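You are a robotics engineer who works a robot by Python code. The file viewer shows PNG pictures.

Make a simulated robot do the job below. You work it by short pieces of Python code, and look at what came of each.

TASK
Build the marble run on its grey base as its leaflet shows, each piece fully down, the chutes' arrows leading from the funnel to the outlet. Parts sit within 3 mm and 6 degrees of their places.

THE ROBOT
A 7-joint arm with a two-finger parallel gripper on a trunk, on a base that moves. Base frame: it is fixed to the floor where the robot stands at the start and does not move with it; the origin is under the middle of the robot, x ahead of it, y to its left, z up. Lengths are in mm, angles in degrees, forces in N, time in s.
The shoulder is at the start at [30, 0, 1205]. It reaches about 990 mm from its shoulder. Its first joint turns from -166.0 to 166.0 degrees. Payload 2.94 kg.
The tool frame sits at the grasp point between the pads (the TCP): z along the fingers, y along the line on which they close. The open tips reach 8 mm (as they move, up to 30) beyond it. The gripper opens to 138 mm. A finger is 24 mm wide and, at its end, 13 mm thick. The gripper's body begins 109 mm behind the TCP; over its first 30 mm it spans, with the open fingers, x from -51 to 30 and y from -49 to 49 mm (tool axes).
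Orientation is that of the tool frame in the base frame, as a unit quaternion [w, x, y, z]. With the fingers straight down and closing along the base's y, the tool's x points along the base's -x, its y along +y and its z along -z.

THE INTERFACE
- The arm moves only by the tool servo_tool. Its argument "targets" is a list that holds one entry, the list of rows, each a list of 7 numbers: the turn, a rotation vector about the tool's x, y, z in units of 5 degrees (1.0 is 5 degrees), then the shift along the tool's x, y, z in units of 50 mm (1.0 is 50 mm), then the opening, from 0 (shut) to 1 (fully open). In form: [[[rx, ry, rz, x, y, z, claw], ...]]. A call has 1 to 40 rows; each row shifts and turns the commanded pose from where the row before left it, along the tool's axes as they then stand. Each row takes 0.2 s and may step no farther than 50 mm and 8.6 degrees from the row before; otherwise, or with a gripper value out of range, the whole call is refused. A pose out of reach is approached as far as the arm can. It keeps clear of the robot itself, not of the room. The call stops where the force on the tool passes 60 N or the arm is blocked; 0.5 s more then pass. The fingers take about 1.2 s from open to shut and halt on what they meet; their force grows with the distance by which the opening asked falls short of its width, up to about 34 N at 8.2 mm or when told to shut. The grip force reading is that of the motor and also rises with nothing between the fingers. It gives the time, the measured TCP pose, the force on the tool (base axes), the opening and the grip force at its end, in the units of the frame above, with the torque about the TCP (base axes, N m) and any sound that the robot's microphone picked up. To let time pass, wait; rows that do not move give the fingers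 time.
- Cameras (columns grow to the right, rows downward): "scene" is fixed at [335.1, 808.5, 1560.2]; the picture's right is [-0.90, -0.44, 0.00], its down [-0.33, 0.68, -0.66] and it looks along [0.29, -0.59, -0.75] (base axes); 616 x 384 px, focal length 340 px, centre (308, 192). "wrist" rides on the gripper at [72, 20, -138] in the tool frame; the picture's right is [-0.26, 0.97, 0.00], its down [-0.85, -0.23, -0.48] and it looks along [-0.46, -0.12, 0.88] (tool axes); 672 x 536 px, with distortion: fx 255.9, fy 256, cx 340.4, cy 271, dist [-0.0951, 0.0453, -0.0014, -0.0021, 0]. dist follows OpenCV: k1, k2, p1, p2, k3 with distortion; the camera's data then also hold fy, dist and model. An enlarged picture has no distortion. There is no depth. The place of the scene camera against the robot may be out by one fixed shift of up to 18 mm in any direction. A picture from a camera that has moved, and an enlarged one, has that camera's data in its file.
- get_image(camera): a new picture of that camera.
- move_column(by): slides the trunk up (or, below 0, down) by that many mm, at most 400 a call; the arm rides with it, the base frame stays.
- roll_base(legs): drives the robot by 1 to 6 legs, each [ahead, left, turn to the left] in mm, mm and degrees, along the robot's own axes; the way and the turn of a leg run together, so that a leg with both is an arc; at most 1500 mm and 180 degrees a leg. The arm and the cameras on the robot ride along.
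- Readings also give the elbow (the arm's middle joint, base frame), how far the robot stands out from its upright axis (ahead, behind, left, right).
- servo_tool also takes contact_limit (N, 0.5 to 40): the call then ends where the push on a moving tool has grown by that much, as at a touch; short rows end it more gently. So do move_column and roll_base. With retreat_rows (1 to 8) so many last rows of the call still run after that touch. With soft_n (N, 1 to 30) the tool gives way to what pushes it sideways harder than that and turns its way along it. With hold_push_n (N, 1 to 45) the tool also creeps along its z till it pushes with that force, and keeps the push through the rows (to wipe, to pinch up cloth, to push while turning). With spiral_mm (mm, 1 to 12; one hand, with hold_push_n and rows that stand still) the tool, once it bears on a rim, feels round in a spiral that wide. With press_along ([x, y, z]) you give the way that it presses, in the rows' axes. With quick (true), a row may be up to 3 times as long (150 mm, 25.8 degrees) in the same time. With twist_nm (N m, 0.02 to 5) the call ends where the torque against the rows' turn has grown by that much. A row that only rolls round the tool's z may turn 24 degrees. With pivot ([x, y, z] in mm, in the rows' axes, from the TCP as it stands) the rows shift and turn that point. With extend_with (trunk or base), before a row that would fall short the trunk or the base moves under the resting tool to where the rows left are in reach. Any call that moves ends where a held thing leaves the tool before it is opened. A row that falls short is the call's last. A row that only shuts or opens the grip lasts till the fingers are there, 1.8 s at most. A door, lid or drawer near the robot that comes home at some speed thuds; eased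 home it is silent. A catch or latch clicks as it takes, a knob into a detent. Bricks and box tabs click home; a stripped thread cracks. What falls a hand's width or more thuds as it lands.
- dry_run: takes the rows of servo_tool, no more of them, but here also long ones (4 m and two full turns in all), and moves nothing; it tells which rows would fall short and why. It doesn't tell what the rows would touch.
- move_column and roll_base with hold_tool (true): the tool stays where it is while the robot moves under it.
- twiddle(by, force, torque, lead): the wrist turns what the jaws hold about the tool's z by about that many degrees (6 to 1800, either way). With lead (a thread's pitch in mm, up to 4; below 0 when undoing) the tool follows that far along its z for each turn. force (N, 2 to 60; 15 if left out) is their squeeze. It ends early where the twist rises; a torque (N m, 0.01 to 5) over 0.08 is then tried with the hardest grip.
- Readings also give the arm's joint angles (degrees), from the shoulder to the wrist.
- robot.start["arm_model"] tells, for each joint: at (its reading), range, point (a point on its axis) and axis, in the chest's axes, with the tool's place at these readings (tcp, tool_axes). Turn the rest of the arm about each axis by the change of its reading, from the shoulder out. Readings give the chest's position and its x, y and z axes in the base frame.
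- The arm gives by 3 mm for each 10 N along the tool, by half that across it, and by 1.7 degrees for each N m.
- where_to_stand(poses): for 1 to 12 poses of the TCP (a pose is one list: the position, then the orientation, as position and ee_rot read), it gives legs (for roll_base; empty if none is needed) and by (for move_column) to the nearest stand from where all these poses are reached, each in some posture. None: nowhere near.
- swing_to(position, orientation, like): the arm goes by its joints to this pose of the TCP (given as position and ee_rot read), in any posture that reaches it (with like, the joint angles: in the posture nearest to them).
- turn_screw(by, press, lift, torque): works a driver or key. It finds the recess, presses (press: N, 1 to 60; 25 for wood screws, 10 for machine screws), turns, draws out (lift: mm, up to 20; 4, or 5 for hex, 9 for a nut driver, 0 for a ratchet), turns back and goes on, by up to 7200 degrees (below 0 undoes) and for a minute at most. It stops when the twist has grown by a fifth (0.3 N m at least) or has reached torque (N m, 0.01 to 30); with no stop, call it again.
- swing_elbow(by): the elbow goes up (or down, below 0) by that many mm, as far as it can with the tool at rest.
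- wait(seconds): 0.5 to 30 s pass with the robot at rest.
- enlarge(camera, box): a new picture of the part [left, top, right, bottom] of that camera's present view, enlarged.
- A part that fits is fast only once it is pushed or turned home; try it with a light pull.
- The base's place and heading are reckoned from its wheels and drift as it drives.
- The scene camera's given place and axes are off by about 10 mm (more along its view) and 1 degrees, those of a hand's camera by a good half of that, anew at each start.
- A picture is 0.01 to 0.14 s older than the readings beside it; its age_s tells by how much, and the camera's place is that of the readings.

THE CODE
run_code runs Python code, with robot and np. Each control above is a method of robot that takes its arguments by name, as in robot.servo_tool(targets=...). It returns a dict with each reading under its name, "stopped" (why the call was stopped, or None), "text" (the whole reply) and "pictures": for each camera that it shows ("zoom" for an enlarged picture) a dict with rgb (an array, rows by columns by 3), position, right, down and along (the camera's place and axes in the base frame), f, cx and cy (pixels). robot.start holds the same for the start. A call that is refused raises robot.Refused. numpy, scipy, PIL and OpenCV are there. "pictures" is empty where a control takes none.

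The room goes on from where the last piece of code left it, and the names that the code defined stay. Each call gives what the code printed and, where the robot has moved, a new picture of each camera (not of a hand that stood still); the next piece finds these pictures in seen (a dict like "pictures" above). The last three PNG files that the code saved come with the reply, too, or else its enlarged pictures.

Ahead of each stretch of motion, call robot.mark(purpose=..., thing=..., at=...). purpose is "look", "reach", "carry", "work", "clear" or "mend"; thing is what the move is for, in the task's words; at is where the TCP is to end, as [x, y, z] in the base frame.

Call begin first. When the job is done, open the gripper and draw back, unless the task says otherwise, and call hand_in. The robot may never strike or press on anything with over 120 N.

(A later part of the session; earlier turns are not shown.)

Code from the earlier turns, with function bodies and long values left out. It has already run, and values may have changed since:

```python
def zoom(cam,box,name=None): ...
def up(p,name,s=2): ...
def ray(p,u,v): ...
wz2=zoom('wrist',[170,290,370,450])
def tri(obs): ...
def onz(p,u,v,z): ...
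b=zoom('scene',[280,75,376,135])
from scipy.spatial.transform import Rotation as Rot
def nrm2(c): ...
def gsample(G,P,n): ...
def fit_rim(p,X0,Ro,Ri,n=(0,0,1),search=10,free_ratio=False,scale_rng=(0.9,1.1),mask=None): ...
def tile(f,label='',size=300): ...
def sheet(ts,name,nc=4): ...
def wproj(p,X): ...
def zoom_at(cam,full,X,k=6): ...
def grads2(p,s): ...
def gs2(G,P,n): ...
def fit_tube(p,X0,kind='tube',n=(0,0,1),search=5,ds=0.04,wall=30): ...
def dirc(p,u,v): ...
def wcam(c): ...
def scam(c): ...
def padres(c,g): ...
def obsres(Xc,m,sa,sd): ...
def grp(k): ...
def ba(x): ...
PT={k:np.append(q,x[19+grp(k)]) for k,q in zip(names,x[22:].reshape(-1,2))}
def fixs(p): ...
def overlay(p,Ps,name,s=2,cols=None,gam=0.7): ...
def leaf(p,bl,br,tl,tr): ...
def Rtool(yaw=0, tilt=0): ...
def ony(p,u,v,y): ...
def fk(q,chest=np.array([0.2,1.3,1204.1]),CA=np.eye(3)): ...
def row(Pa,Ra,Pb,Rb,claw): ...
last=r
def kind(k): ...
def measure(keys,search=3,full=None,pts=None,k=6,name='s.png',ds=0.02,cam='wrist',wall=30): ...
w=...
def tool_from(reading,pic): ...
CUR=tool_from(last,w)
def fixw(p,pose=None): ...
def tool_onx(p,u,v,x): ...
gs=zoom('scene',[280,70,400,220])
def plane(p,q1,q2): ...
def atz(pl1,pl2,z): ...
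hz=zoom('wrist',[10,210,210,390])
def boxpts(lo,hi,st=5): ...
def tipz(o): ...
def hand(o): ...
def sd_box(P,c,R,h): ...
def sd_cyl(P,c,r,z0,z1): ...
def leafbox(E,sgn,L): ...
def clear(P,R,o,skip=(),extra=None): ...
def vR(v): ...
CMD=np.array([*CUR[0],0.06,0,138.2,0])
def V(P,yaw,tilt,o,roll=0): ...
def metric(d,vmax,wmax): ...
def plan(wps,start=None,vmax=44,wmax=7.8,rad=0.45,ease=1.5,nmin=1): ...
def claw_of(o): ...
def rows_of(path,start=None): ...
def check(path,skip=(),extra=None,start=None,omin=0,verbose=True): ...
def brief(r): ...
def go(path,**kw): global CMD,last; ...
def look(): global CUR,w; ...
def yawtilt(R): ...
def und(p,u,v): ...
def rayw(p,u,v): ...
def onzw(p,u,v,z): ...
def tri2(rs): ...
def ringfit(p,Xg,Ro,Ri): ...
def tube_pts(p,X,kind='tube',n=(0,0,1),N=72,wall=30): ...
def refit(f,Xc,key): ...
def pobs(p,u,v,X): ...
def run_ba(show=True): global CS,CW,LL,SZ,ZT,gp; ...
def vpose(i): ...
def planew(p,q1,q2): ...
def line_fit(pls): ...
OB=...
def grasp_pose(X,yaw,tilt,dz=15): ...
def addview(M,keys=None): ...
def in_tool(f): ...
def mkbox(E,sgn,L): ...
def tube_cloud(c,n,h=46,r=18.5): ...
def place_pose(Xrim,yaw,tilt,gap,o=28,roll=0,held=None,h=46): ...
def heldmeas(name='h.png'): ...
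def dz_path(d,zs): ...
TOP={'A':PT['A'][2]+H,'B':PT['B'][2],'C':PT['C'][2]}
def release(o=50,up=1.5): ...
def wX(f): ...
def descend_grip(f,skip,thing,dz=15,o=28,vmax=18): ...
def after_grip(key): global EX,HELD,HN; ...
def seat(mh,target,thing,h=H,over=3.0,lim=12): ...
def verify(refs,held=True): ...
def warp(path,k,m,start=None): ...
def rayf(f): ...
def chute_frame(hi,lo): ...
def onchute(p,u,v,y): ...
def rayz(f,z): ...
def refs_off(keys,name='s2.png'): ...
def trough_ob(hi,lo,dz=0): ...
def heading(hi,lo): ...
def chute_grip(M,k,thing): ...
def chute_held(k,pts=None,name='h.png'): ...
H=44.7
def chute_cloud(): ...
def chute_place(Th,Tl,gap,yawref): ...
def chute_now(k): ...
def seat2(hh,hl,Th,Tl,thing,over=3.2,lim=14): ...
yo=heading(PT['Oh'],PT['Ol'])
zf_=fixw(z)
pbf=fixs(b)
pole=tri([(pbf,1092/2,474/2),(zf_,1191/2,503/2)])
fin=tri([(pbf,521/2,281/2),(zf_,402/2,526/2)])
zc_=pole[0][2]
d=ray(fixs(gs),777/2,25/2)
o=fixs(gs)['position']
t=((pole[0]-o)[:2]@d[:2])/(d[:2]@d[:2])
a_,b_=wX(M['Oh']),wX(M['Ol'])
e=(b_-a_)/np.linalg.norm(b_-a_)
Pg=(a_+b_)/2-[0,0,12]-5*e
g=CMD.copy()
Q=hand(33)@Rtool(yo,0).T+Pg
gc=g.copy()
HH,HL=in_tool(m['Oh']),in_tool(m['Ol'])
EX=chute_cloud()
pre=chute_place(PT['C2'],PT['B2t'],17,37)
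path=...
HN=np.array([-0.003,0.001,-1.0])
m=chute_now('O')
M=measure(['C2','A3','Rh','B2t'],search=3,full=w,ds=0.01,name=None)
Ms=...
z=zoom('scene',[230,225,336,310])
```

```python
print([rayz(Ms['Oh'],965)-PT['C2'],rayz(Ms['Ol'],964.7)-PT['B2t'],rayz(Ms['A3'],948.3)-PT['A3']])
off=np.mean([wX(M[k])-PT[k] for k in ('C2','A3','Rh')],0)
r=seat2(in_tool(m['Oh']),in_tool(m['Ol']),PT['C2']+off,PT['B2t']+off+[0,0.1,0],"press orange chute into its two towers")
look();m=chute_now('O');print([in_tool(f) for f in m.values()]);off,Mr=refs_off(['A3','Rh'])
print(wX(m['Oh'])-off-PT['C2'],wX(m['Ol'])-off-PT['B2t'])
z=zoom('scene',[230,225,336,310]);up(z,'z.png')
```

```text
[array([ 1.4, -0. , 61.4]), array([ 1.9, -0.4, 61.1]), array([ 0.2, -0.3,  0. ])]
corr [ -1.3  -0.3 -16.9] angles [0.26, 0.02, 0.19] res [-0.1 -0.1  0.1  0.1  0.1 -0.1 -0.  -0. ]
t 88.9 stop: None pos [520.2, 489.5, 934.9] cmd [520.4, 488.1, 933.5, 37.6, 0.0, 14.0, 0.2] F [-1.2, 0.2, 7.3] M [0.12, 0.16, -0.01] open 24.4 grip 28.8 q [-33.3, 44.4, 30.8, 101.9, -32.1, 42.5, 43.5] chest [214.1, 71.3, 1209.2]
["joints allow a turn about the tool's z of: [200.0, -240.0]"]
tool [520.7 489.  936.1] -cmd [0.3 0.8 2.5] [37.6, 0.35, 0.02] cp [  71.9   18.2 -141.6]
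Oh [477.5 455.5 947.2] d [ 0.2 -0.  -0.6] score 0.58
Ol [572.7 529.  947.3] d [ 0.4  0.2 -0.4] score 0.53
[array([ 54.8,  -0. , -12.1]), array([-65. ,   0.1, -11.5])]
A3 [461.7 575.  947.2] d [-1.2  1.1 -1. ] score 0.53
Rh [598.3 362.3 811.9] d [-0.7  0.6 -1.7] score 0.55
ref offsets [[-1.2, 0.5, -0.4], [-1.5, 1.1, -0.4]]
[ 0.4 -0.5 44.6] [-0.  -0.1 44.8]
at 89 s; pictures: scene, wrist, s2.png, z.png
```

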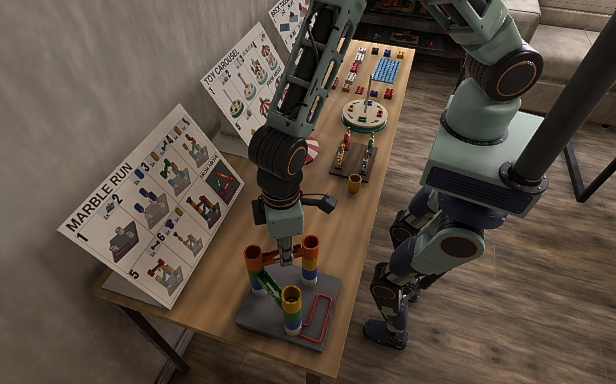

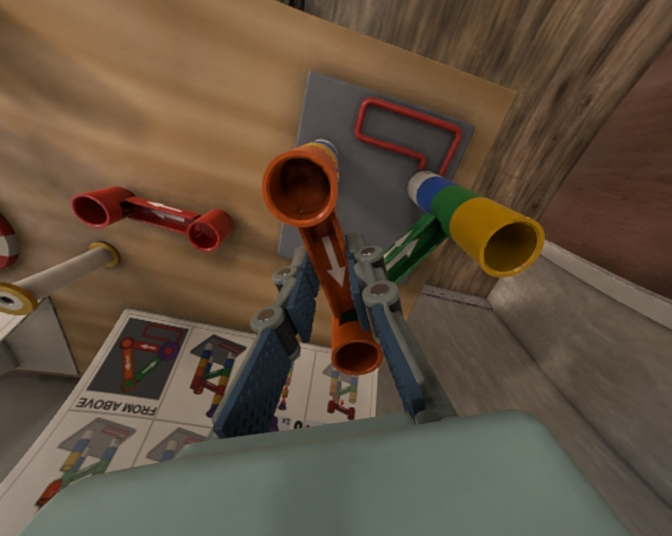

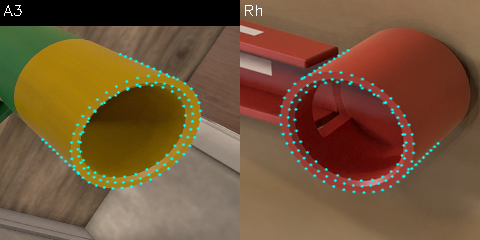

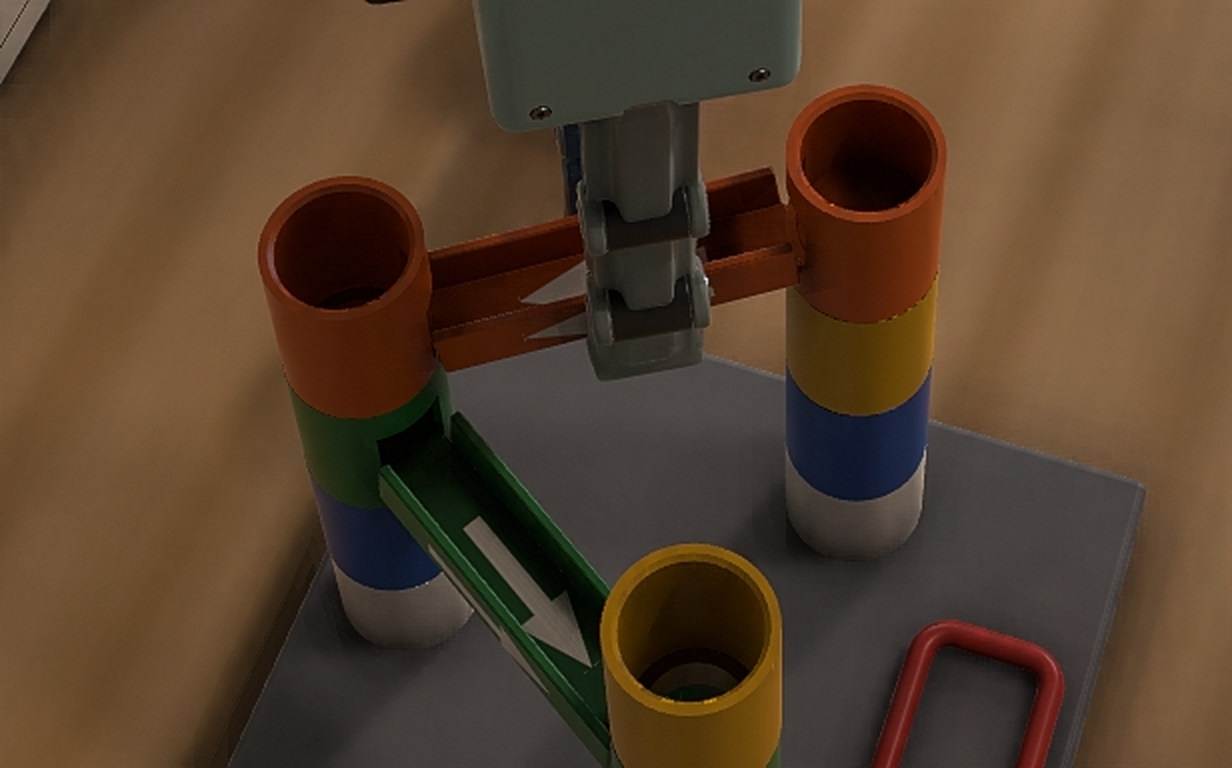

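```python
TOP['B']+=H;TOP['C']+=H;PT['B3t']=PT['B']+[0,0,3*H];PT['C3']=PT['C']+[0,0,3*H];OB['Ot']=trough_ob(PT['C3'],PT['B3t'])
yr=heading(PT['Rl'],PT['Rh']);Pg=(PT['Rh']+PT['Rl'])/2-[0,0,13.5];print(yr,Pg,TOP)
pre=V(Pg+[0,0,50],yr,0,42);rel=release(42)
p1=plan([V(rel[:3]+[0,0,85],38,0,42),V(pre[:3]+[-6,12,125],yr-12,0,42),pre],start=rel,rad=0.4)
path=np.vstack([rel,p1]);cl=check(path[1:],start=rel);print(robot.dry_run(targets=[rows_of(path)])['text'])
assert cl[0]>=5
robot.mark(purpose="clear",thing="orange chute",at=(rel[:3]+[0,0,80]).round().tolist())
go(path[:1])
robot.mark(purpose="reach",thing="red chute",at=Pg.round().tolist())
go(path[1:]);look()
M=measure(['Rh','Rl'],search=4,full=w,ds=0.02)
for k,f in M.items(): print(k,wX(f)-PT[k],in_tool(f))
```

```text
98.11039735600436 [607.5 302.4 800.1] {'A': np.float64(948.2553936441175), 'B': np.float64(948.2607569685805), 'C': np.float64(948.2725804694782)}
12 rows; clearance [(8, 'Ot'), (7, 'Ot'), (24, 'C'), (30, 'C'), (32, 'C'), (48, 'C'), (68, 'C'), (93, 'C'), (97, 'Rh'), (63, 'Rh'), (38, 'Rt'), (25, 'Rt')]
every row is in reach
t 90.1 stop: None pos [520.2, 489.2, 934.8] cmd [520.4, 488.1, 933.5, 37.6, 0.0, 42.0, 0.2] F [-0.7, 0.0, -0.6] M [0.02, 0.05, 0.01] open 42.1 grip 0.1 q [-33.2, 44.3, 30.8, 102.1, -32.1, 42.4, 43.5] chest [214.5, 71.8, 1209.0]
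['mean force: [-0.01, 0.14, 0.13]', "joints allow a turn about the tool's z of: [200.0, -240.0]"]
t 93.0 stop: None pos [607.9, 302.9, 849.4] cmd [607.5, 302.4, 850.1, 98.1, 0.0, 42.0, 0.0] F [1.3, -0.4, -0.1] M [0.01, 0.04, 0.01] open 42.1 grip 0.1 q [-5.1, 51.1, 32.5, 114.8, -54.3, 30.6, -21.1] chest [212.9, 71.4, 1208.4]
["joints allow a turn about the tool's z of: [290.0, -160.0]"]
tool [608.1 302.2 850.1] -cmd [ 0.5 -0.2 -0.1] [98.21, 0.33, -0.08] cp [  73.6   19.6 -140.6]
Rh [598.  362.6 811.9] d [-1.1  0.9 -1.8] score 0.51
Rl [615.2 243.5 811.9] d [-0.8  0.4 -1.8] score 0.54
Rh [-1.1  0.2 -0.9] [-60.4   1.4  37.7]
Rl [-0.9  0.3 -0.9] [59.4  1.4 37. ]
at 93 s; pictures: scene, wrist, s.png
```

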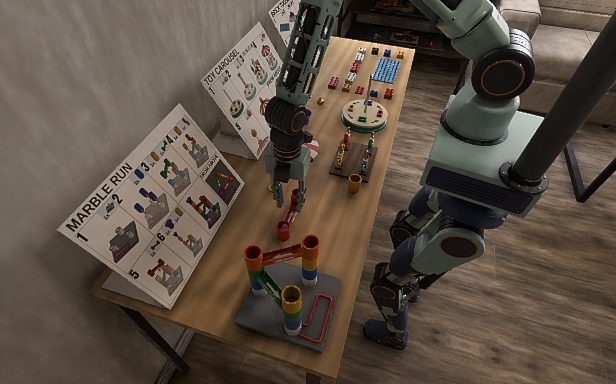

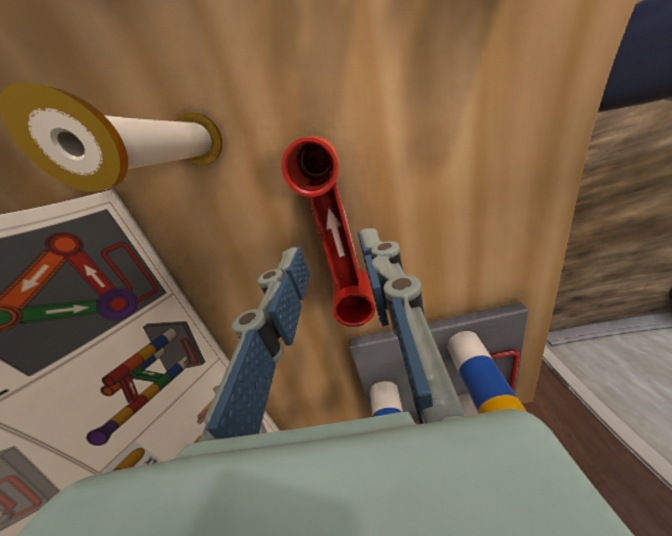

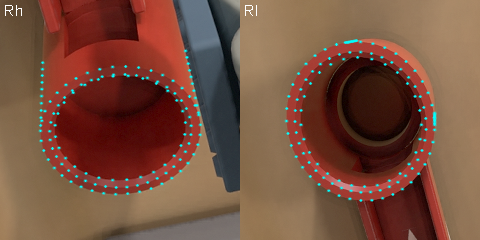

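```python
chute_grip(M,'R',"red chute");look()
m=chute_held('R')
HH,HL=in_tool(m['Rh']),in_tool(m['Rl']);HN=CUR[1].T@[0,0,1];print(np.linalg.norm(HH-HL),HN.round(4).tolist(),(HH-HL)@HN);HN[1]*=0.3
assert last['grip_force']>20 and 22<last['opening']<26
for k in ('Rh','Rl','Rt'):OB.pop(k)
EX=chute_cloud();pre=chute_place(PT['A3'],PT['C3'],17,-82);pre[3]=(pre[3]-97+180)%360-180+97;print(pre)
path=plan([V(CMD[:3]+[-3,4,215],CMD[3],0,14),V(pre[:3]+[10,-15,42],pre[3],0,14),pre],rad=0.42);cl=check(path,['table'],EX,omin=24);print(robot.dry_run(targets=[rows_of(path)])['text'])
assert cl[0]>=8
robot.mark(purpose="carry",thing="red chute onto the outlet and third towers",at=(pre[:3]-[0,0,17]).round().tolist())
go(path);look()
m=chute_now('R');print([in_tool(f) for f in m.values()])
M=measure(['C3','B3t','Y3','A3'],search=3,full=w,ds=0.01,name=None)
for k,f in M.items(): print(k,wX(f)-PT[k])
Ms=measure(['Rh','B3t'],search=3,pts={**{k:wX(f) for k,f in m.items()},'B3t':PT['B3t']},cam='scene',name=None,ds=0.001)
sheet([tile(f,k) for k,f in m.items()]+[tile(f,k) for k,f in M.items()]+[tile(f,'s'+k) for k,f in Ms.items()],'s.png',4)
print(wX(m['Rh'])-PT['A3'],wX(m['Rl'])-PT['C3'])
z=zoom('scene',[230,235,336,320]);up(z,'z.png')
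```

```text
move [ -1.5   0.5 -50.8] -0.017090154619381792
5 rows; clearance [(34, 'Rh'), (33, 'Rh'), (27, 'table'), (14, 'table'), (9, 'table')]
t 95.0 stop: None pos [606.8, 302.1, 798.6] cmd [606.0, 302.9, 799.3, 98.1, 0.0, 14.0, 0.0] F [0.7, 0.2, 0.1] M [0.0, 0.04, -0.01] open 23.8 grip 29.1 q [-9.6, 57.2, 26.7, 112.2, -59.7, 25.7, -16.2] chest [213.0, 71.4, 1208.5]
["joints allow a turn about the tool's z of: [290.0, -160.0]"]
tool [607.1 302.6 798.8] -cmd [ 1.1 -0.3 -0.5] [98.14, 0.31, -0.11] cp [  71.2   19.  -139.7]
Rh [598.7 362.5 812.2] d [-0.3  0.8 -1.5] score 0.51
Rl [615.8 243.3 812.3] d [-0.2  0.2 -1.3] score 0.54
[array([-59.9,  -0. , -13.6]), array([ 59.9,  -0. , -14.4])]
119.85705024728925 [-0.0054, 0.002, -1.0] -0.16633165130545186
[470.5 514.6 995.9  97.4   0.   14.    0. ]
12 rows; clearance [(60, 'spool'), (61, 'spool'), (61, 'spool'), (63, 'spool'), (82, 'spool'), (78, 'C'), (55, 'C'), (45, 'C'), (45, 'C'), (46, 'A'), (22, 'A'), (9, 'A')]
every row is in reach
t 97.9 stop: None pos [472.7, 515.3, 994.7] cmd [470.5, 514.6, 995.9, 97.4, 0.0, 14.0, 0.0] F [0.9, -0.4, 0.1] M [-0.01, -0.02, -0.01] open 23.8 grip 28.9 q [-28.4, 42.7, 46.9, 101.8, -38.5, 52.6, -5.4] chest [213.0, 71.4, 1208.1]
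["joints allow a turn about the tool's z of: [240.0, -190.0]"]
tool [472.7 514.5 995. ] -cmd [ 2.2 -0.  -1. ] [97.65, 0.28, 0.14] cp [  73.7   19.8 -139.8]
Rh [ 464.8  574.5 1008.4] d [ 0.1  0.6 -0.5] score 0.53
Rl [ 480.8  455.2 1008.5] d [ 0.1  0.1 -0.6] score 0.57
[array([-59.9,  -0.1, -13.7]), array([ 59.9,   0. , -14.4])]
C3 [478.3 455.5 945.4] d [-0.   0.3 -2.8] score 0.41
B3t [573.6 529.1 946.2] d [ 0.2  1.1 -2.1] score 0.52
Y3 [488.9 112.9 811.1] d [ 2.7 -4.1 -2.5] score 0.00
A3 [465.3 576.4 949.7] d [2.5 2.4 1.4] score 0.19
C3 [-0.1  0.2 -1.9]
B3t [-0.4  0.6 -1.2]
Y3 [ 2.6 -2.5 -0.9]
A3 [2.4 1.7 2.3]
Rh [ 466.   572.5 1008.9] d [ 1.2 -1.3 -0.1] score 0.58
B3t [575.6 525.7 944.2] d [ 2.1 -2.3 -4.1] score 0.68
[ 2.  -0.2 60.7] [ 2.4 -0.1 60.8]
at 98 s; pictures: scene, wrist, h.png, s.png, z.png
```

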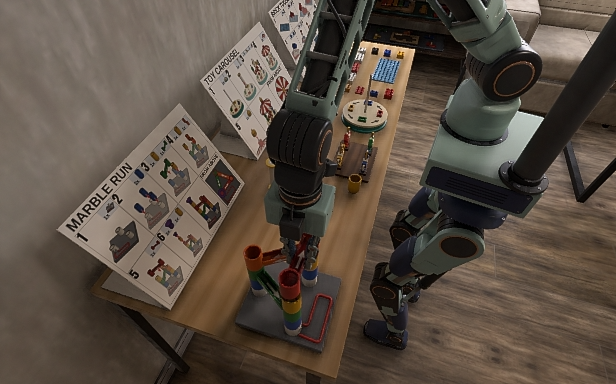

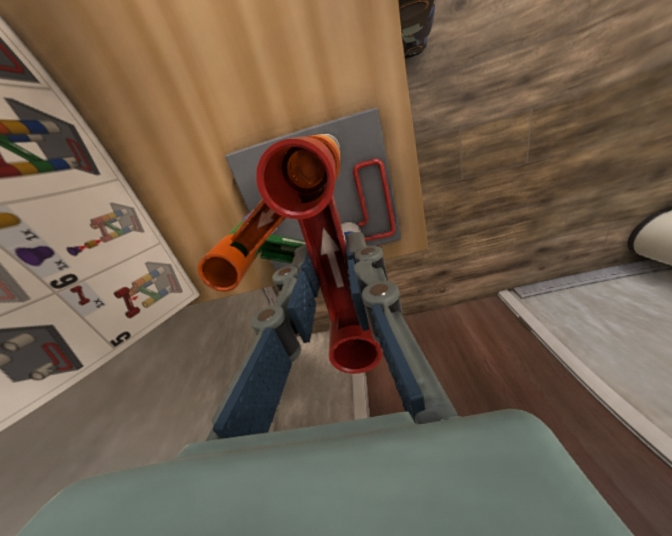

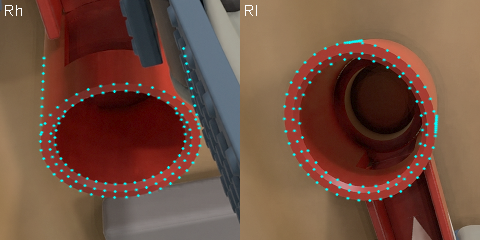

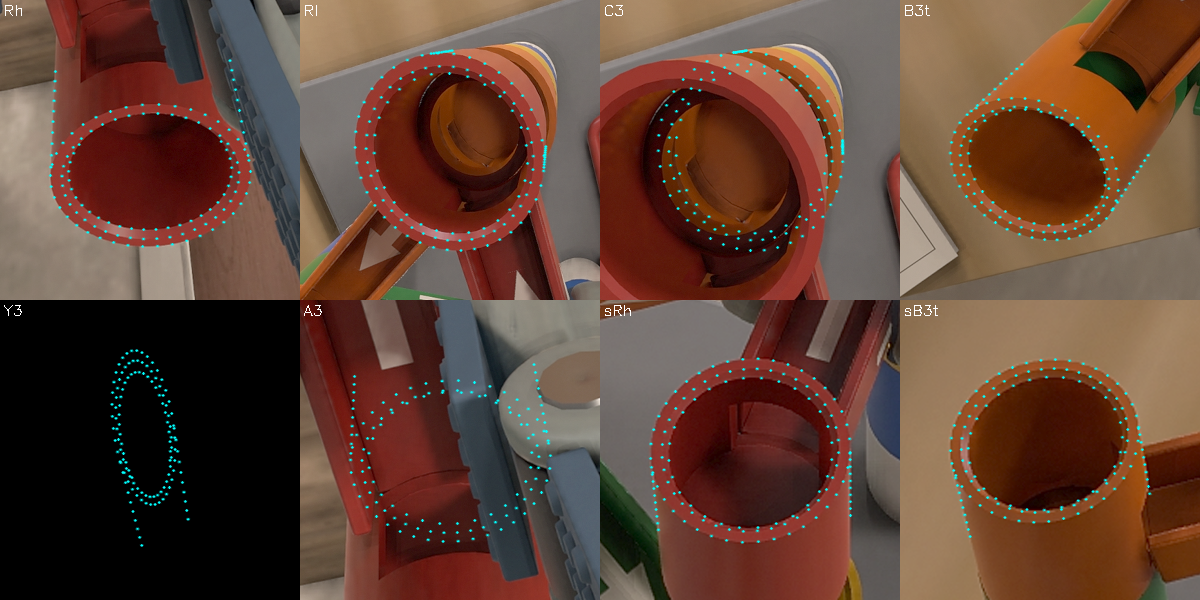

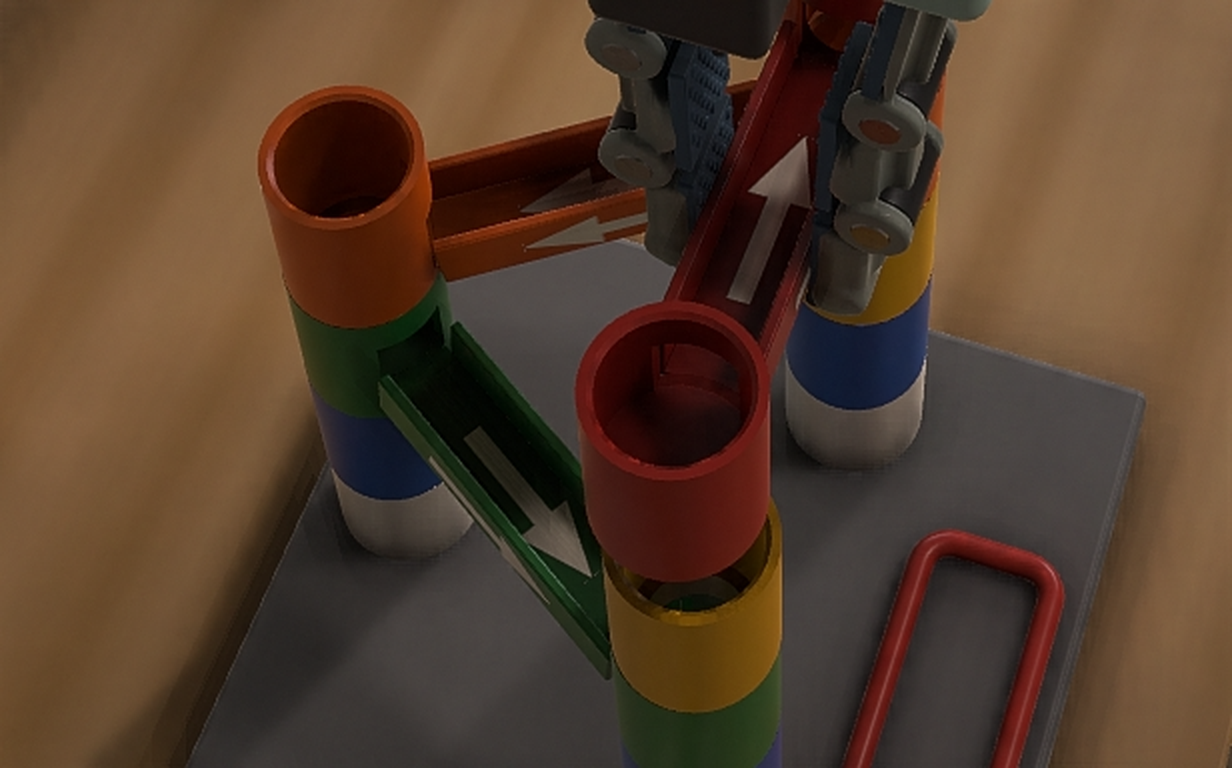

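```python
off=np.array([-0.35,0.4,-1.1])
r=seat2(in_tool(m['Rh']),in_tool(m['Rl']),PT['A3']+off+[-0.1,-0.3,0],PT['C3']+off+[0.15,-0.2,0],"press red chute into its two towers")
look();m=chute_now('R');print([in_tool(f) for f in m.values()]);off,Mr=refs_off(['B3t'])
print(wX(m['Rh'])-off-PT['A3'],wX(m['Rl'])-off-PT['C3'])
z=zoom('scene',[230,235,336,320]);up(z,'z.png')
```

```text
corr [ -2.5   0.3 -17.2] angles [-0.07, 0.02, -0.17] res [-0.  0. -0.  0. -0.  0.  0. -0.]
t 99.8 stop: None pos [468.6, 513.1, 979.3] cmd [468.0, 514.9, 975.6, 97.4, 0.0, 14.0, -0.2] F [-0.5, 0.5, 5.8] M [-0.15, -0.02, 0.03] open 23.8 grip 29.1 q [-29.0, 44.8, 46.5, 102.1, -40.5, 51.4, -3.4] chest [212.7, 70.9, 1208.2]
["joints allow a turn about the tool's z of: [240.0, -190.0]"]
tool [468.8 513.6 979.5] -cmd [ 0.8 -1.3  3.9] [97.33, 0.09, -0.16] cp [  71.3   19.2 -139.7]
Rh [461.3 573.5 992.9] d [ 0.1  0.5 -0.3] score 0.53
Rl [476.6 454.  993. ] d [ 0.1 -0.1 -0.8] score 0.58
[array([-59.8,  -0.1, -14. ]), array([ 60.1,   0. , -14.2])]
B3t [572.7 527.3 947.7] d [-0.8 -0.7 -0.5] score 0.50
ref offsets [[-1.4, -1.1, 0.3]]
[-0.2 -0.1 45. ] [-0.4 -0.1 45. ]
at 100 s; pictures: scene, wrist, s2.png, z.png
```

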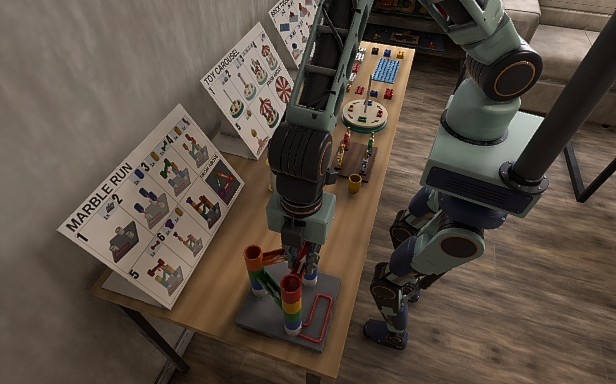

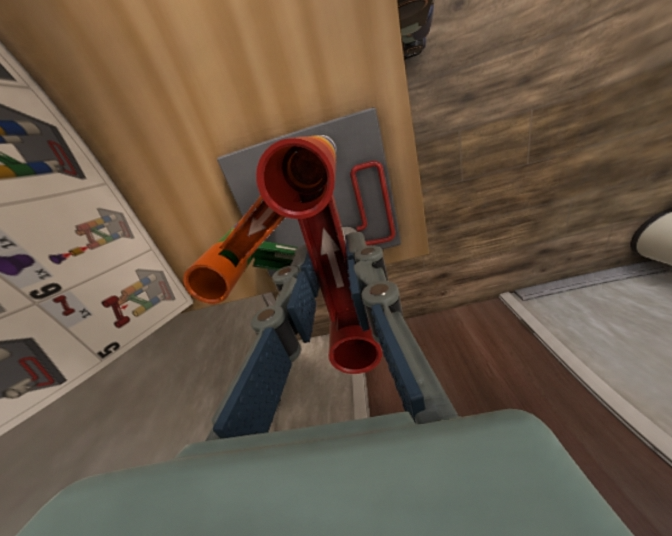

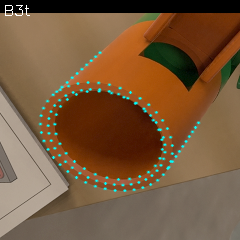

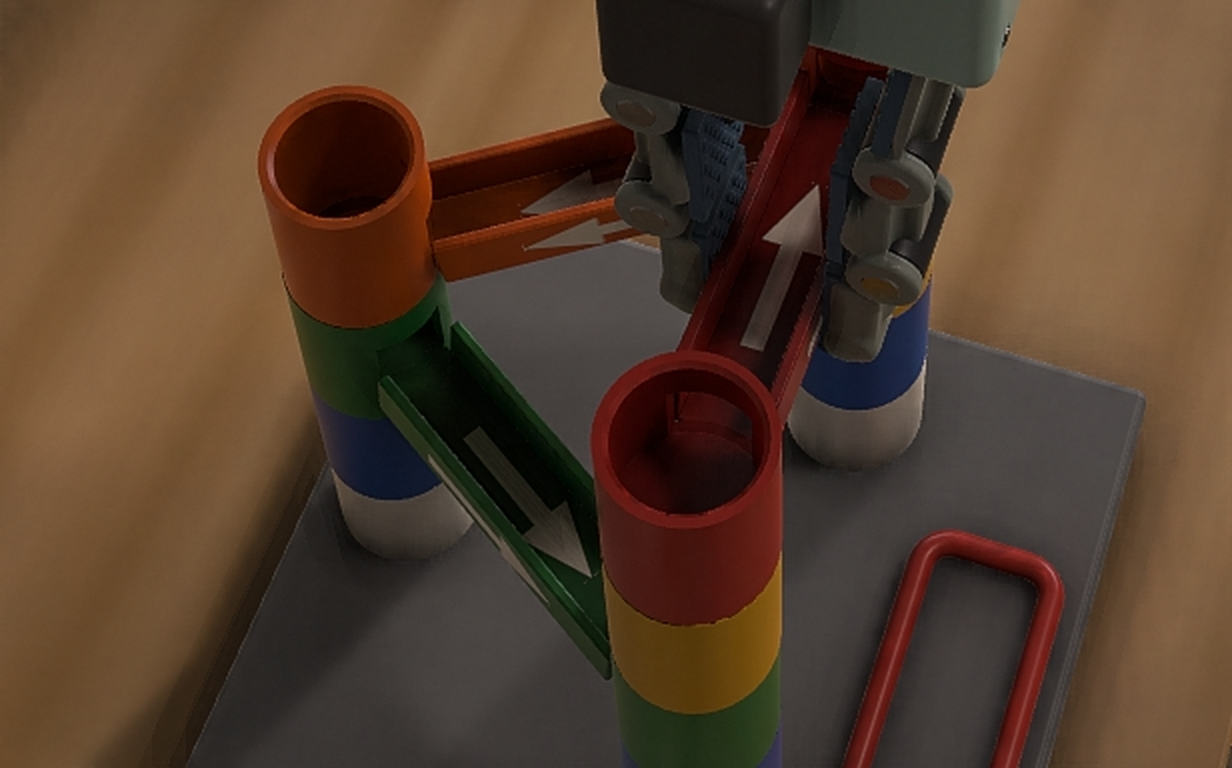

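```python
TOP['A']+=H;TOP['C']+=H;PT['A4']=PT['A']+[0,0,4*H+0.2];PT['C4']=PT['C']+[0,0,4*H+0.2];OB['Rt']=trough_ob(PT['A4'],PT['C4'])
hzf=fixw(hz,vpose(1));wz2f=fixw(wz2,vpose(0))
print('tail rear',tri([(hzf,952/2,182/2),(wz2f,514/2,192/2)]),'tail front',tri([(hzf,898/2,206/2),(wz2f,478/2,224/2)]),'leg',tri([(hzf,965/2,160/2),(wz2f,512/2,160/2)]))
print('yellow horse pole',tri([(hzf,948/2,492/2),(wz2f,516/2,480/2)]))
for y in (70,85,97,110):
    P_,R_=grasp_pose(PT['Y3'],y,0);Q=hand(48)@R_.T+P_;print(y,{k:round(float(f(Q).min()),1) for k,f in OB.items() if f(Q).min()<50})
Pg,Rg=grasp_pose(PT['Y3'],95,0);pre=V(Pg+[0,0,46],95,0,48);rel=release(42)
p1=plan([V(rel[:3]+[0,0,90],97,0,42),V([480,380,1050],96,0,44),V(pre[:3]+[0,14,55],95,0,48),pre],start=rel,rad=0.4)
path=np.vstack([rel,p1]);cl=check(path[1:],start=rel);print(robot.dry_run(targets=[rows_of(np.vstack([path,V(Pg,95,0,48)]))])['text'])
```

```text
tail rear (array([480.1,  68.2, 806. ]), array([0.5, 0.5])) tail front (array([479.9,  60.2, 820.6]), array([0.1, 0.1])) leg (array([477.5,  63. , 789.9]), array([0.7, 0.7]))
yellow horse pole (array([562. ,  46.9, 855.5]), array([0.2, 0.2]))
70 {'horses': -1.0, 'table': 21.2, 'Y3': 5.5}
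85 {'horses': 9.5, 'table': 21.2, 'Y3': 5.5}
97 {'horses': 19.2, 'table': 21.2, 'Y3': 5.5}
110 {'horses': 11.9, 'table': 21.2, 'Y3': 5.5}
14 rows; clearance [(6, 'Rt'), (6, 'Rt'), (28, 'C'), (34, 'C'), (32, 'C'), (46, 'C'), (79, 'C'), (115, 'C'), (152, 'C'), (128, 'Y3'), (87, 'horses'), (46, 'horses'), (24, 'horses'), (15, 'Y3')]
would fall short: row 12, 13 (row 12: joint 4 at its end (1 is at the shoulder); short by 12.0 mm and 0.0 degrees; another posture of the arm reaches the last pose; with extend_with the robot looks for a place from which the rows are in reach)
at 100 s; pictures: scene, wrist
```

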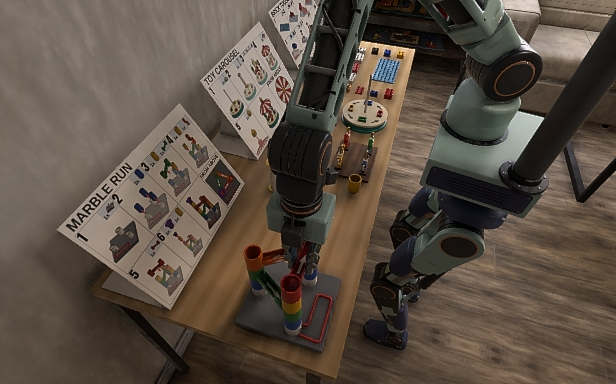

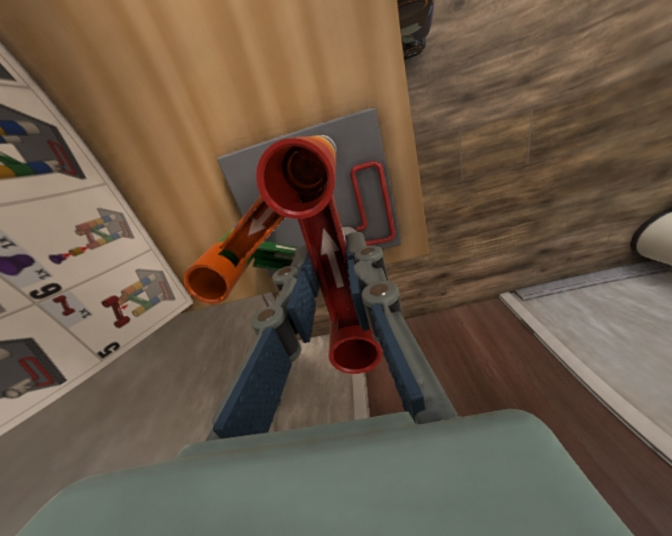

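```python
OB['horses']=lambda P:sd_box(P,np.array([529,-14,800]),Rot.from_euler('z',7,degrees=True).as_matrix(),np.array([55,90,58]))
Pg,Rg=grasp_pose(PT['Y3'],108,-13);pre=V(Pg+[0,0,48],108,-13,48)
Q=hand(48)@Rg.T+Pg;print({k:round(float(f(Q).min()),1) for k,f in OB.items() if f(Q).min()<50})
p1=plan([V(rel[:3]+[0,0,90],97,0,42),V([484,380,1050],100,-4,44),V(pre[:3]+[0,14,50],108,-13,48),pre],start=rel,rad=0.4)
path=np.vstack([rel,p1]);cl=check(path[1:],start=rel);d=robot.dry_run(targets=[rows_of(np.vstack([path,V(Pg,108,-13,48)]))])['text'];print(d)
assert cl[0]>=5 and d.startswith('every')
robot.mark(purpose="clear",thing="red chute",at=(rel[:3]+[0,0,80]).round().tolist())
go(path[:1])
robot.mark(purpose="reach",thing="last yellow tube",at=Pg.round().tolist())
go(path[1:]);look()
M=measure(['Y3'],search=4,full=w,ds=0.02)
for k,f in M.items(): print(k,wX(f)-PT[k],in_tool(f))
```

```text
{'horses': 23.5, 'table': 18.9, 'Y3': 5.5}
14 rows; clearance [(6, 'Rt'), (6, 'Rt'), (28, 'C'), (34, 'C'), (32, 'C'), (45, 'C'), (78, 'C'), (111, 'C'), (137, 'C'), (127, 'Y3'), (93, 'horses'), (51, 'horses'), (27, 'horses'), (15, 'Y3')]
would fall short: row 13 (row 13: joint 4 at its end (1 is at the shoulder); short by 20.0 mm and 1.0 degrees; another posture of the arm reaches the last pose; with extend_with the robot looks for a place from which the rows are in reach)
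Traceback (most recent call last):
  File "code69", line 7, in <module>
    assert cl[0]>=5 and d.startswith('every')
           ^^^^^^^^^^^^^^^^^^^^^^^^^^^^^^^^^^
AssertionError
at 100 s; pictures: scene, wrist
```

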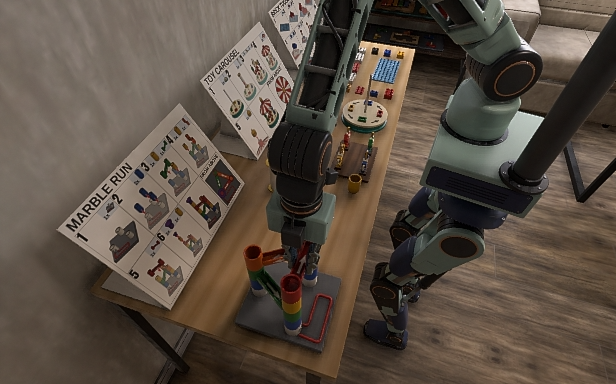

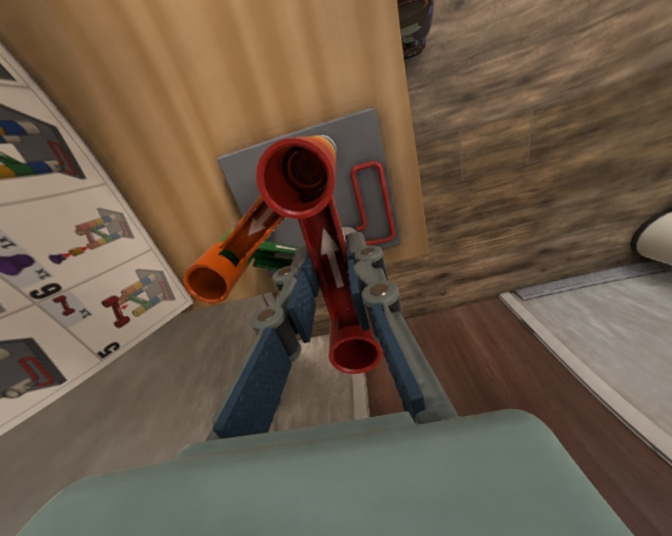

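```python
Pg,Rg=grasp_pose(PT['Y3'],70,-13);pre=V(Pg+[0,0,48],70,-13,48)
Q=hand(48)@Rg.T+Pg;print({k:round(float(f(Q).min()),1) for k,f in OB.items() if f(Q).min()<50},Pg-Rg[:,2]*272)
p1=plan([V(rel[:3]+[0,0,90],97,0,42),V([488,380,1050],88,-4,44),V(pre[:3]+[2,14,45],70,-13,48),pre],start=rel,rad=0.4)
path=np.vstack([rel,p1]);cl=check(path[1:],start=rel);d=robot.dry_run(targets=[rows_of(np.vstack([path,V(Pg,70,-13,48)]))])['text'];print(d)
assert cl[0]>=5 and d.startswith('every')
robot.mark(purpose="clear",thing="red chute",at=(rel[:3]+[0,0,80]).round().tolist())
go(path[:1])
robot.mark(purpose="reach",thing="last yellow tube",at=Pg.round().tolist())
go(path[1:]);look()
M=measure(['Y3'],search=4,full=w,ds=0.02)
for k,f in M.items(): print(k,wX(f)-PT[k],in_tool(f))
```

```text
{'horses': 14.2, 'table': 18.9, 'Y3': 5.5} [ 508.1  177.2 1076.3]
14 rows; clearance [(6, 'Rt'), (6, 'Rt'), (28, 'C'), (34, 'C'), (32, 'C'), (45, 'C'), (77, 'C'), (109, 'C'), (135, 'C'), (127, 'Y3'), (88, 'horses'), (44, 'horses'), (18, 'horses'), (14, 'horses')]
every row is in reach
t 101.2 stop: None pos [469.2, 515.9, 978.5] cmd [468.0, 514.9, 975.6, 97.4, 0.0, 42.0, -0.2] F [0.3, 0.2, -0.3] M [0.06, -0.02, -0.01] open 41.4 grip 0.0 q [-29.2, 44.9, 46.4, 101.7, -40.4, 51.9, -3.5] chest [213.0, 71.3, 1208.0]
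['mean force: [-0.01, 0.41, 0.05]', "joints allow a turn about the tool's z of: [240.0, -190.0]"]
t 104.8 stop: None pos [488.3, 119.0, 858.7] cmd [487.2, 119.7, 859.3, 70.0, -13.0, 48.0, 0.0] F [-0.2, 0.6, 0.5] M [-0.02, 0.0, -0.05] open 47.6 grip 0.2 q [-5.6, 39.0, 16.5, 141.7, -66.2, 22.1, 15.5] chest [214.6, 70.6, 1208.8]
["joints allow a turn about the tool's z of: [290.0, -200.0]"]
tool [487.7 119.2 859.2] -cmd [ 0.6 -0.6 -0.1] [70.08, -12.95, -0.26] cp [  72.5   20.9 -140.3]
Y3 [486.  116.3 812.9] d [-0.2 -0.7 -0.8] score 0.60
Y3 [-0.4 -0.8  0.2] [-6.8  0.6 45. ]
at 105 s; pictures: scene, wrist, s.png
```

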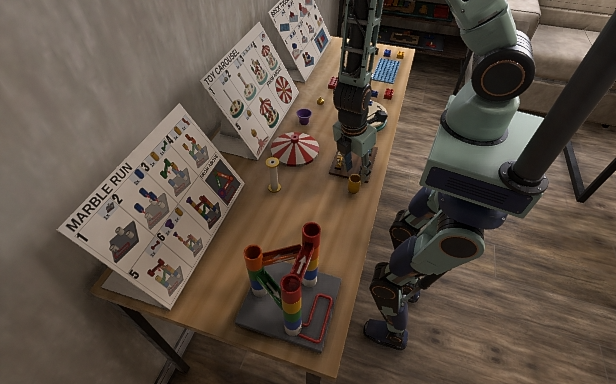

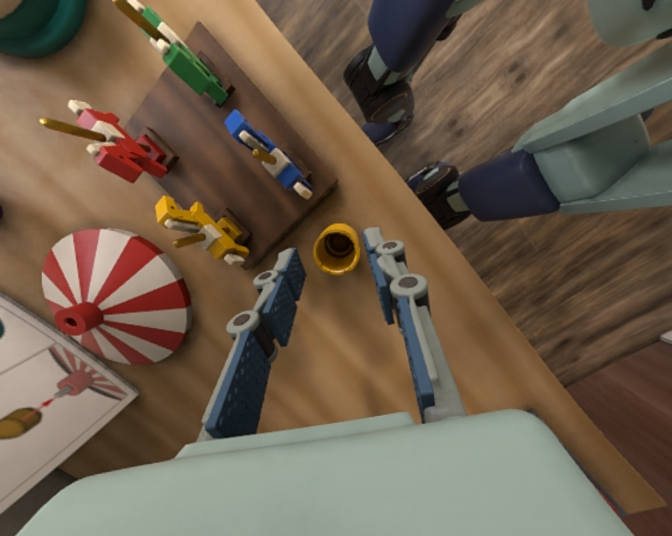

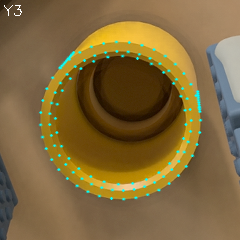

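```python
descend_grip(M['Y3'],['Y3'],"last yellow tube")
after_grip('Y3')
assert last['grip_force']>25 and 35<last['opening']<38
pre=place_pose(PT['A4'],70,-13,17,h=H)
path=plan([V(CMD[:3]+[2,8,75],70,-13,28),V([482,370,1085],70,-13,28),V(pre[:3]+[1,-14,36],70,-13,28),pre],rad=0.45);cl=check(path,['table'],EX,omin=37);d=robot.dry_run(targets=[rows_of(path)])['text'];print(d)
assert cl[0]>=8 and d.startswith('every')
robot.mark(purpose="carry",thing="yellow tube onto the outlet tower",at=(pre[:3]-[0,0,17]).round().tolist())
go(path);look()
mh=heldmeas();print('held',in_tool(mh))
M=measure(['A4','C4','B3t'],search=3,full=w,ds=0.01,name=None)
sheet([tile(mh,'held')]+[tile(f,k) for k,f in M.items()],'s.png',4)
for k,f in M.items(): print(k,wX(f)-PT[k])
print(wX(mh)-PT['A4'])
```

```text
move [ -0.9  -0.3 -47.7]
5 rows; clearance [(14, 'horses'), (14, 'horses'), (14, 'horses'), (14, 'horses'), (14, 'horses')]
t 106.9 stop: None pos [487.2, 120.0, 809.1] cmd [486.3, 119.5, 811.6, 70.0, -13.0, 28.0, 0.0] F [0.0, 0.3, 0.0] M [-0.02, 0.0, 0.03] open 36.4 grip 27.6 q [-15.1, 47.6, 6.4, 138.8, -80.5, 14.7, 31.2] chest [214.7, 70.4, 1208.8]
["joints allow a turn about the tool's z of: [290.0, -200.0]"]
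tool [486.8 118.8 809.7] -cmd [ 0.5 -0.7 -1.9] [70.02, -12.95, -0.22] cp [  75.    19.8 -140. ]
Y3 [485.9 116.  811.2] d [-0.3 -0.9 -2.4] score 0.63
held [ 3.5 -0.  -1.5] [0.224, 0.004, -0.975]
16 rows; clearance [(17, 'horses'), (21, 'horses'), (34, 'horses'), (61, 'horses'), (100, 'horses'), (141, 'horses'), (137, 'C'), (113, 'C'), (83, 'C'), (55, 'C'), (41, 'C'), (41, 'C'), (44, 'C'), (44, 'A'), (22, 'A'), (10, 'A')]
every row is in reach
t 110.8 stop: None pos [465.1, 576.2, 1050.8] cmd [463.9, 576.9, 1052.6, 70.0, -13.0, 28.0, 0.0] F [0.7, 0.2, 0.0] M [-0.01, 0.0, 0.02] open 36.4 grip 33.7 q [-44.4, 52.1, 41.6, 69.8, -30.6, 82.3, 15.2] chest [213.8, 71.2, 1208.6]
["joints allow a turn about the tool's z of: [180.0, -200.0]"]
tool [ 465.   576.  1051.5] -cmd [ 1.1 -0.9 -1.1] [70.0, -12.7, 0.11] cp [  72.9   19.8 -140.7]
held [ 464.1  573.2 1053. ] d [ 0.1  0.1 -0.7] score 0.61
held [ 3.5  0.  -1.5]
A4 [466.4 574.3 992.2] d [ 3.6  0.3 -1. ] score 0.33
C4 [476.5 453.9 991.4] d [-1.8 -1.3 -1.8] score 0.54
B3t [572.7 527.  946.2] d [-0.8 -1.  -2.1] score 0.58
A4 [3.4 0.2 0.1]
C4 [-2.1 -0.9 -0.8]
B3t [-1.5 -0.9 -0.8]
[ 1.1 -0.9 60.6]
at 111 s; pictures: scene, wrist, h.png, s.png
```

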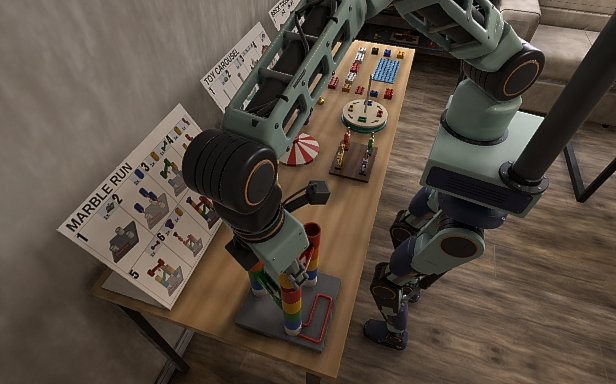

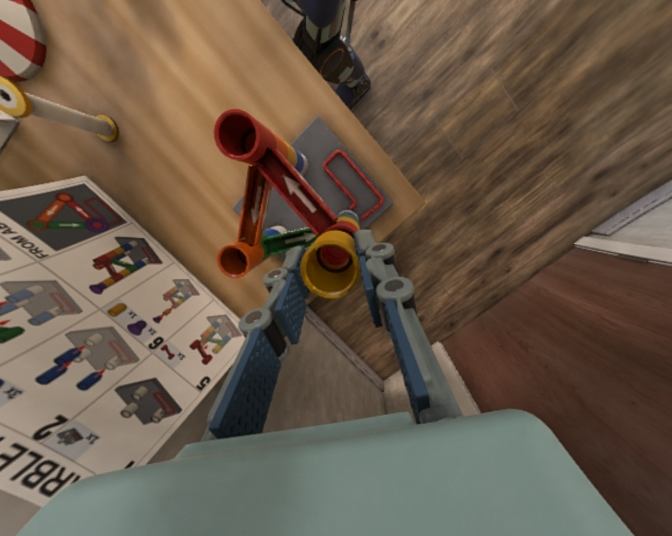

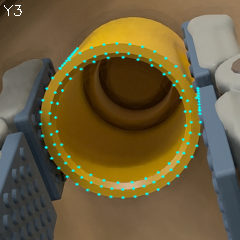

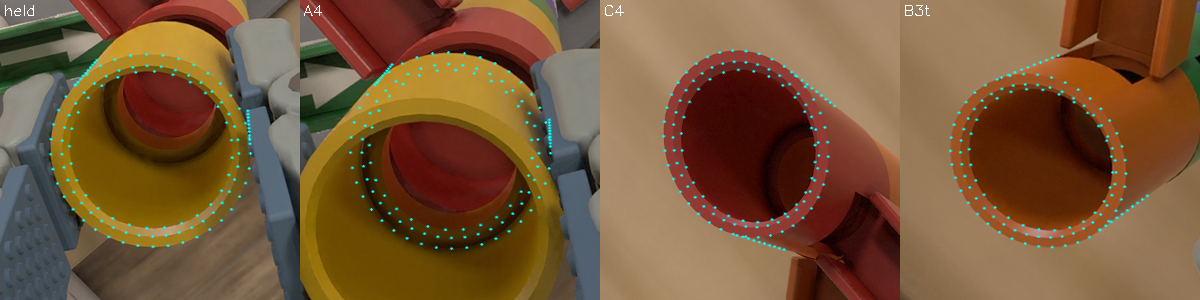

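```python
off=np.mean([wX(M[k])-PT[k] for k in ('C4','B3t')],0)
f=measure(['A4'],search=0.8,full=w,ds=0.001,pts={'A4':PT['A4']+off-[0,0,1]},name='s2.png')['A4'];t2=rayz(f,PT['A4'][2]+off[2]);print(t2-PT['A4'],off)
assert np.linalg.norm(t2-PT['A4']-off)<1.0
HN[1]*=0.3
r=seat(mh,(PT['A4']+off+t2)/2,"press yellow tube into the outlet tower")
X=verify(['C4','B3t']);print(X-PT['A4'])
```

```text
A4 [461.5 573.3 990.4] d [ 0.5  0.2 -1. ] score 0.31
[-1.6 -1.  -0.8] [-1.8 -0.9 -0.8]
corr [-3.  -0.2] gap 16.4 axis [-0.0043, -0.003, 1.0]
t 112.5 stop: None pos [462.6, 577.7, 1035.9] cmd [460.9, 576.7, 1033.3, 70.0, -13.0, 28.0, 0.0] F [0.3, 0.9, 5.0] M [-0.01, 0.15, -0.01] open 36.4 grip 33.7 q [-44.0, 53.5, 42.6, 70.8, -32.0, 80.9, 16.4] chest [213.9, 71.8, 1209.2]
["joints allow a turn about the tool's z of: [200.0, -200.0]"]
tool [ 462.4  577.3 1036. ] -cmd [1.5 0.6 2.8] [69.99, -12.68, 0.09] cp [  73.3   19.9 -139.5]
held [ 461.5  574.5 1037.5] d [ 0.1  0.1 -0.7] score 0.61
C4 [477.1 455.2 992. ] d [-1.3  0.  -1.2] score 0.53
B3t [573.4 528.1 946.8] d [-0.   0.1 -1.5] score 0.59
held in tool [ 3.5  0.  -1.5] was [ 3.5 -0.  -1.5] off [-1.1  0.3 -0.3] => top at [ 462.4  574.  1038.5]
[-0.4  0.  45.4]
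at 113 s; pictures: scene, wrist, s2.png, s.png
```

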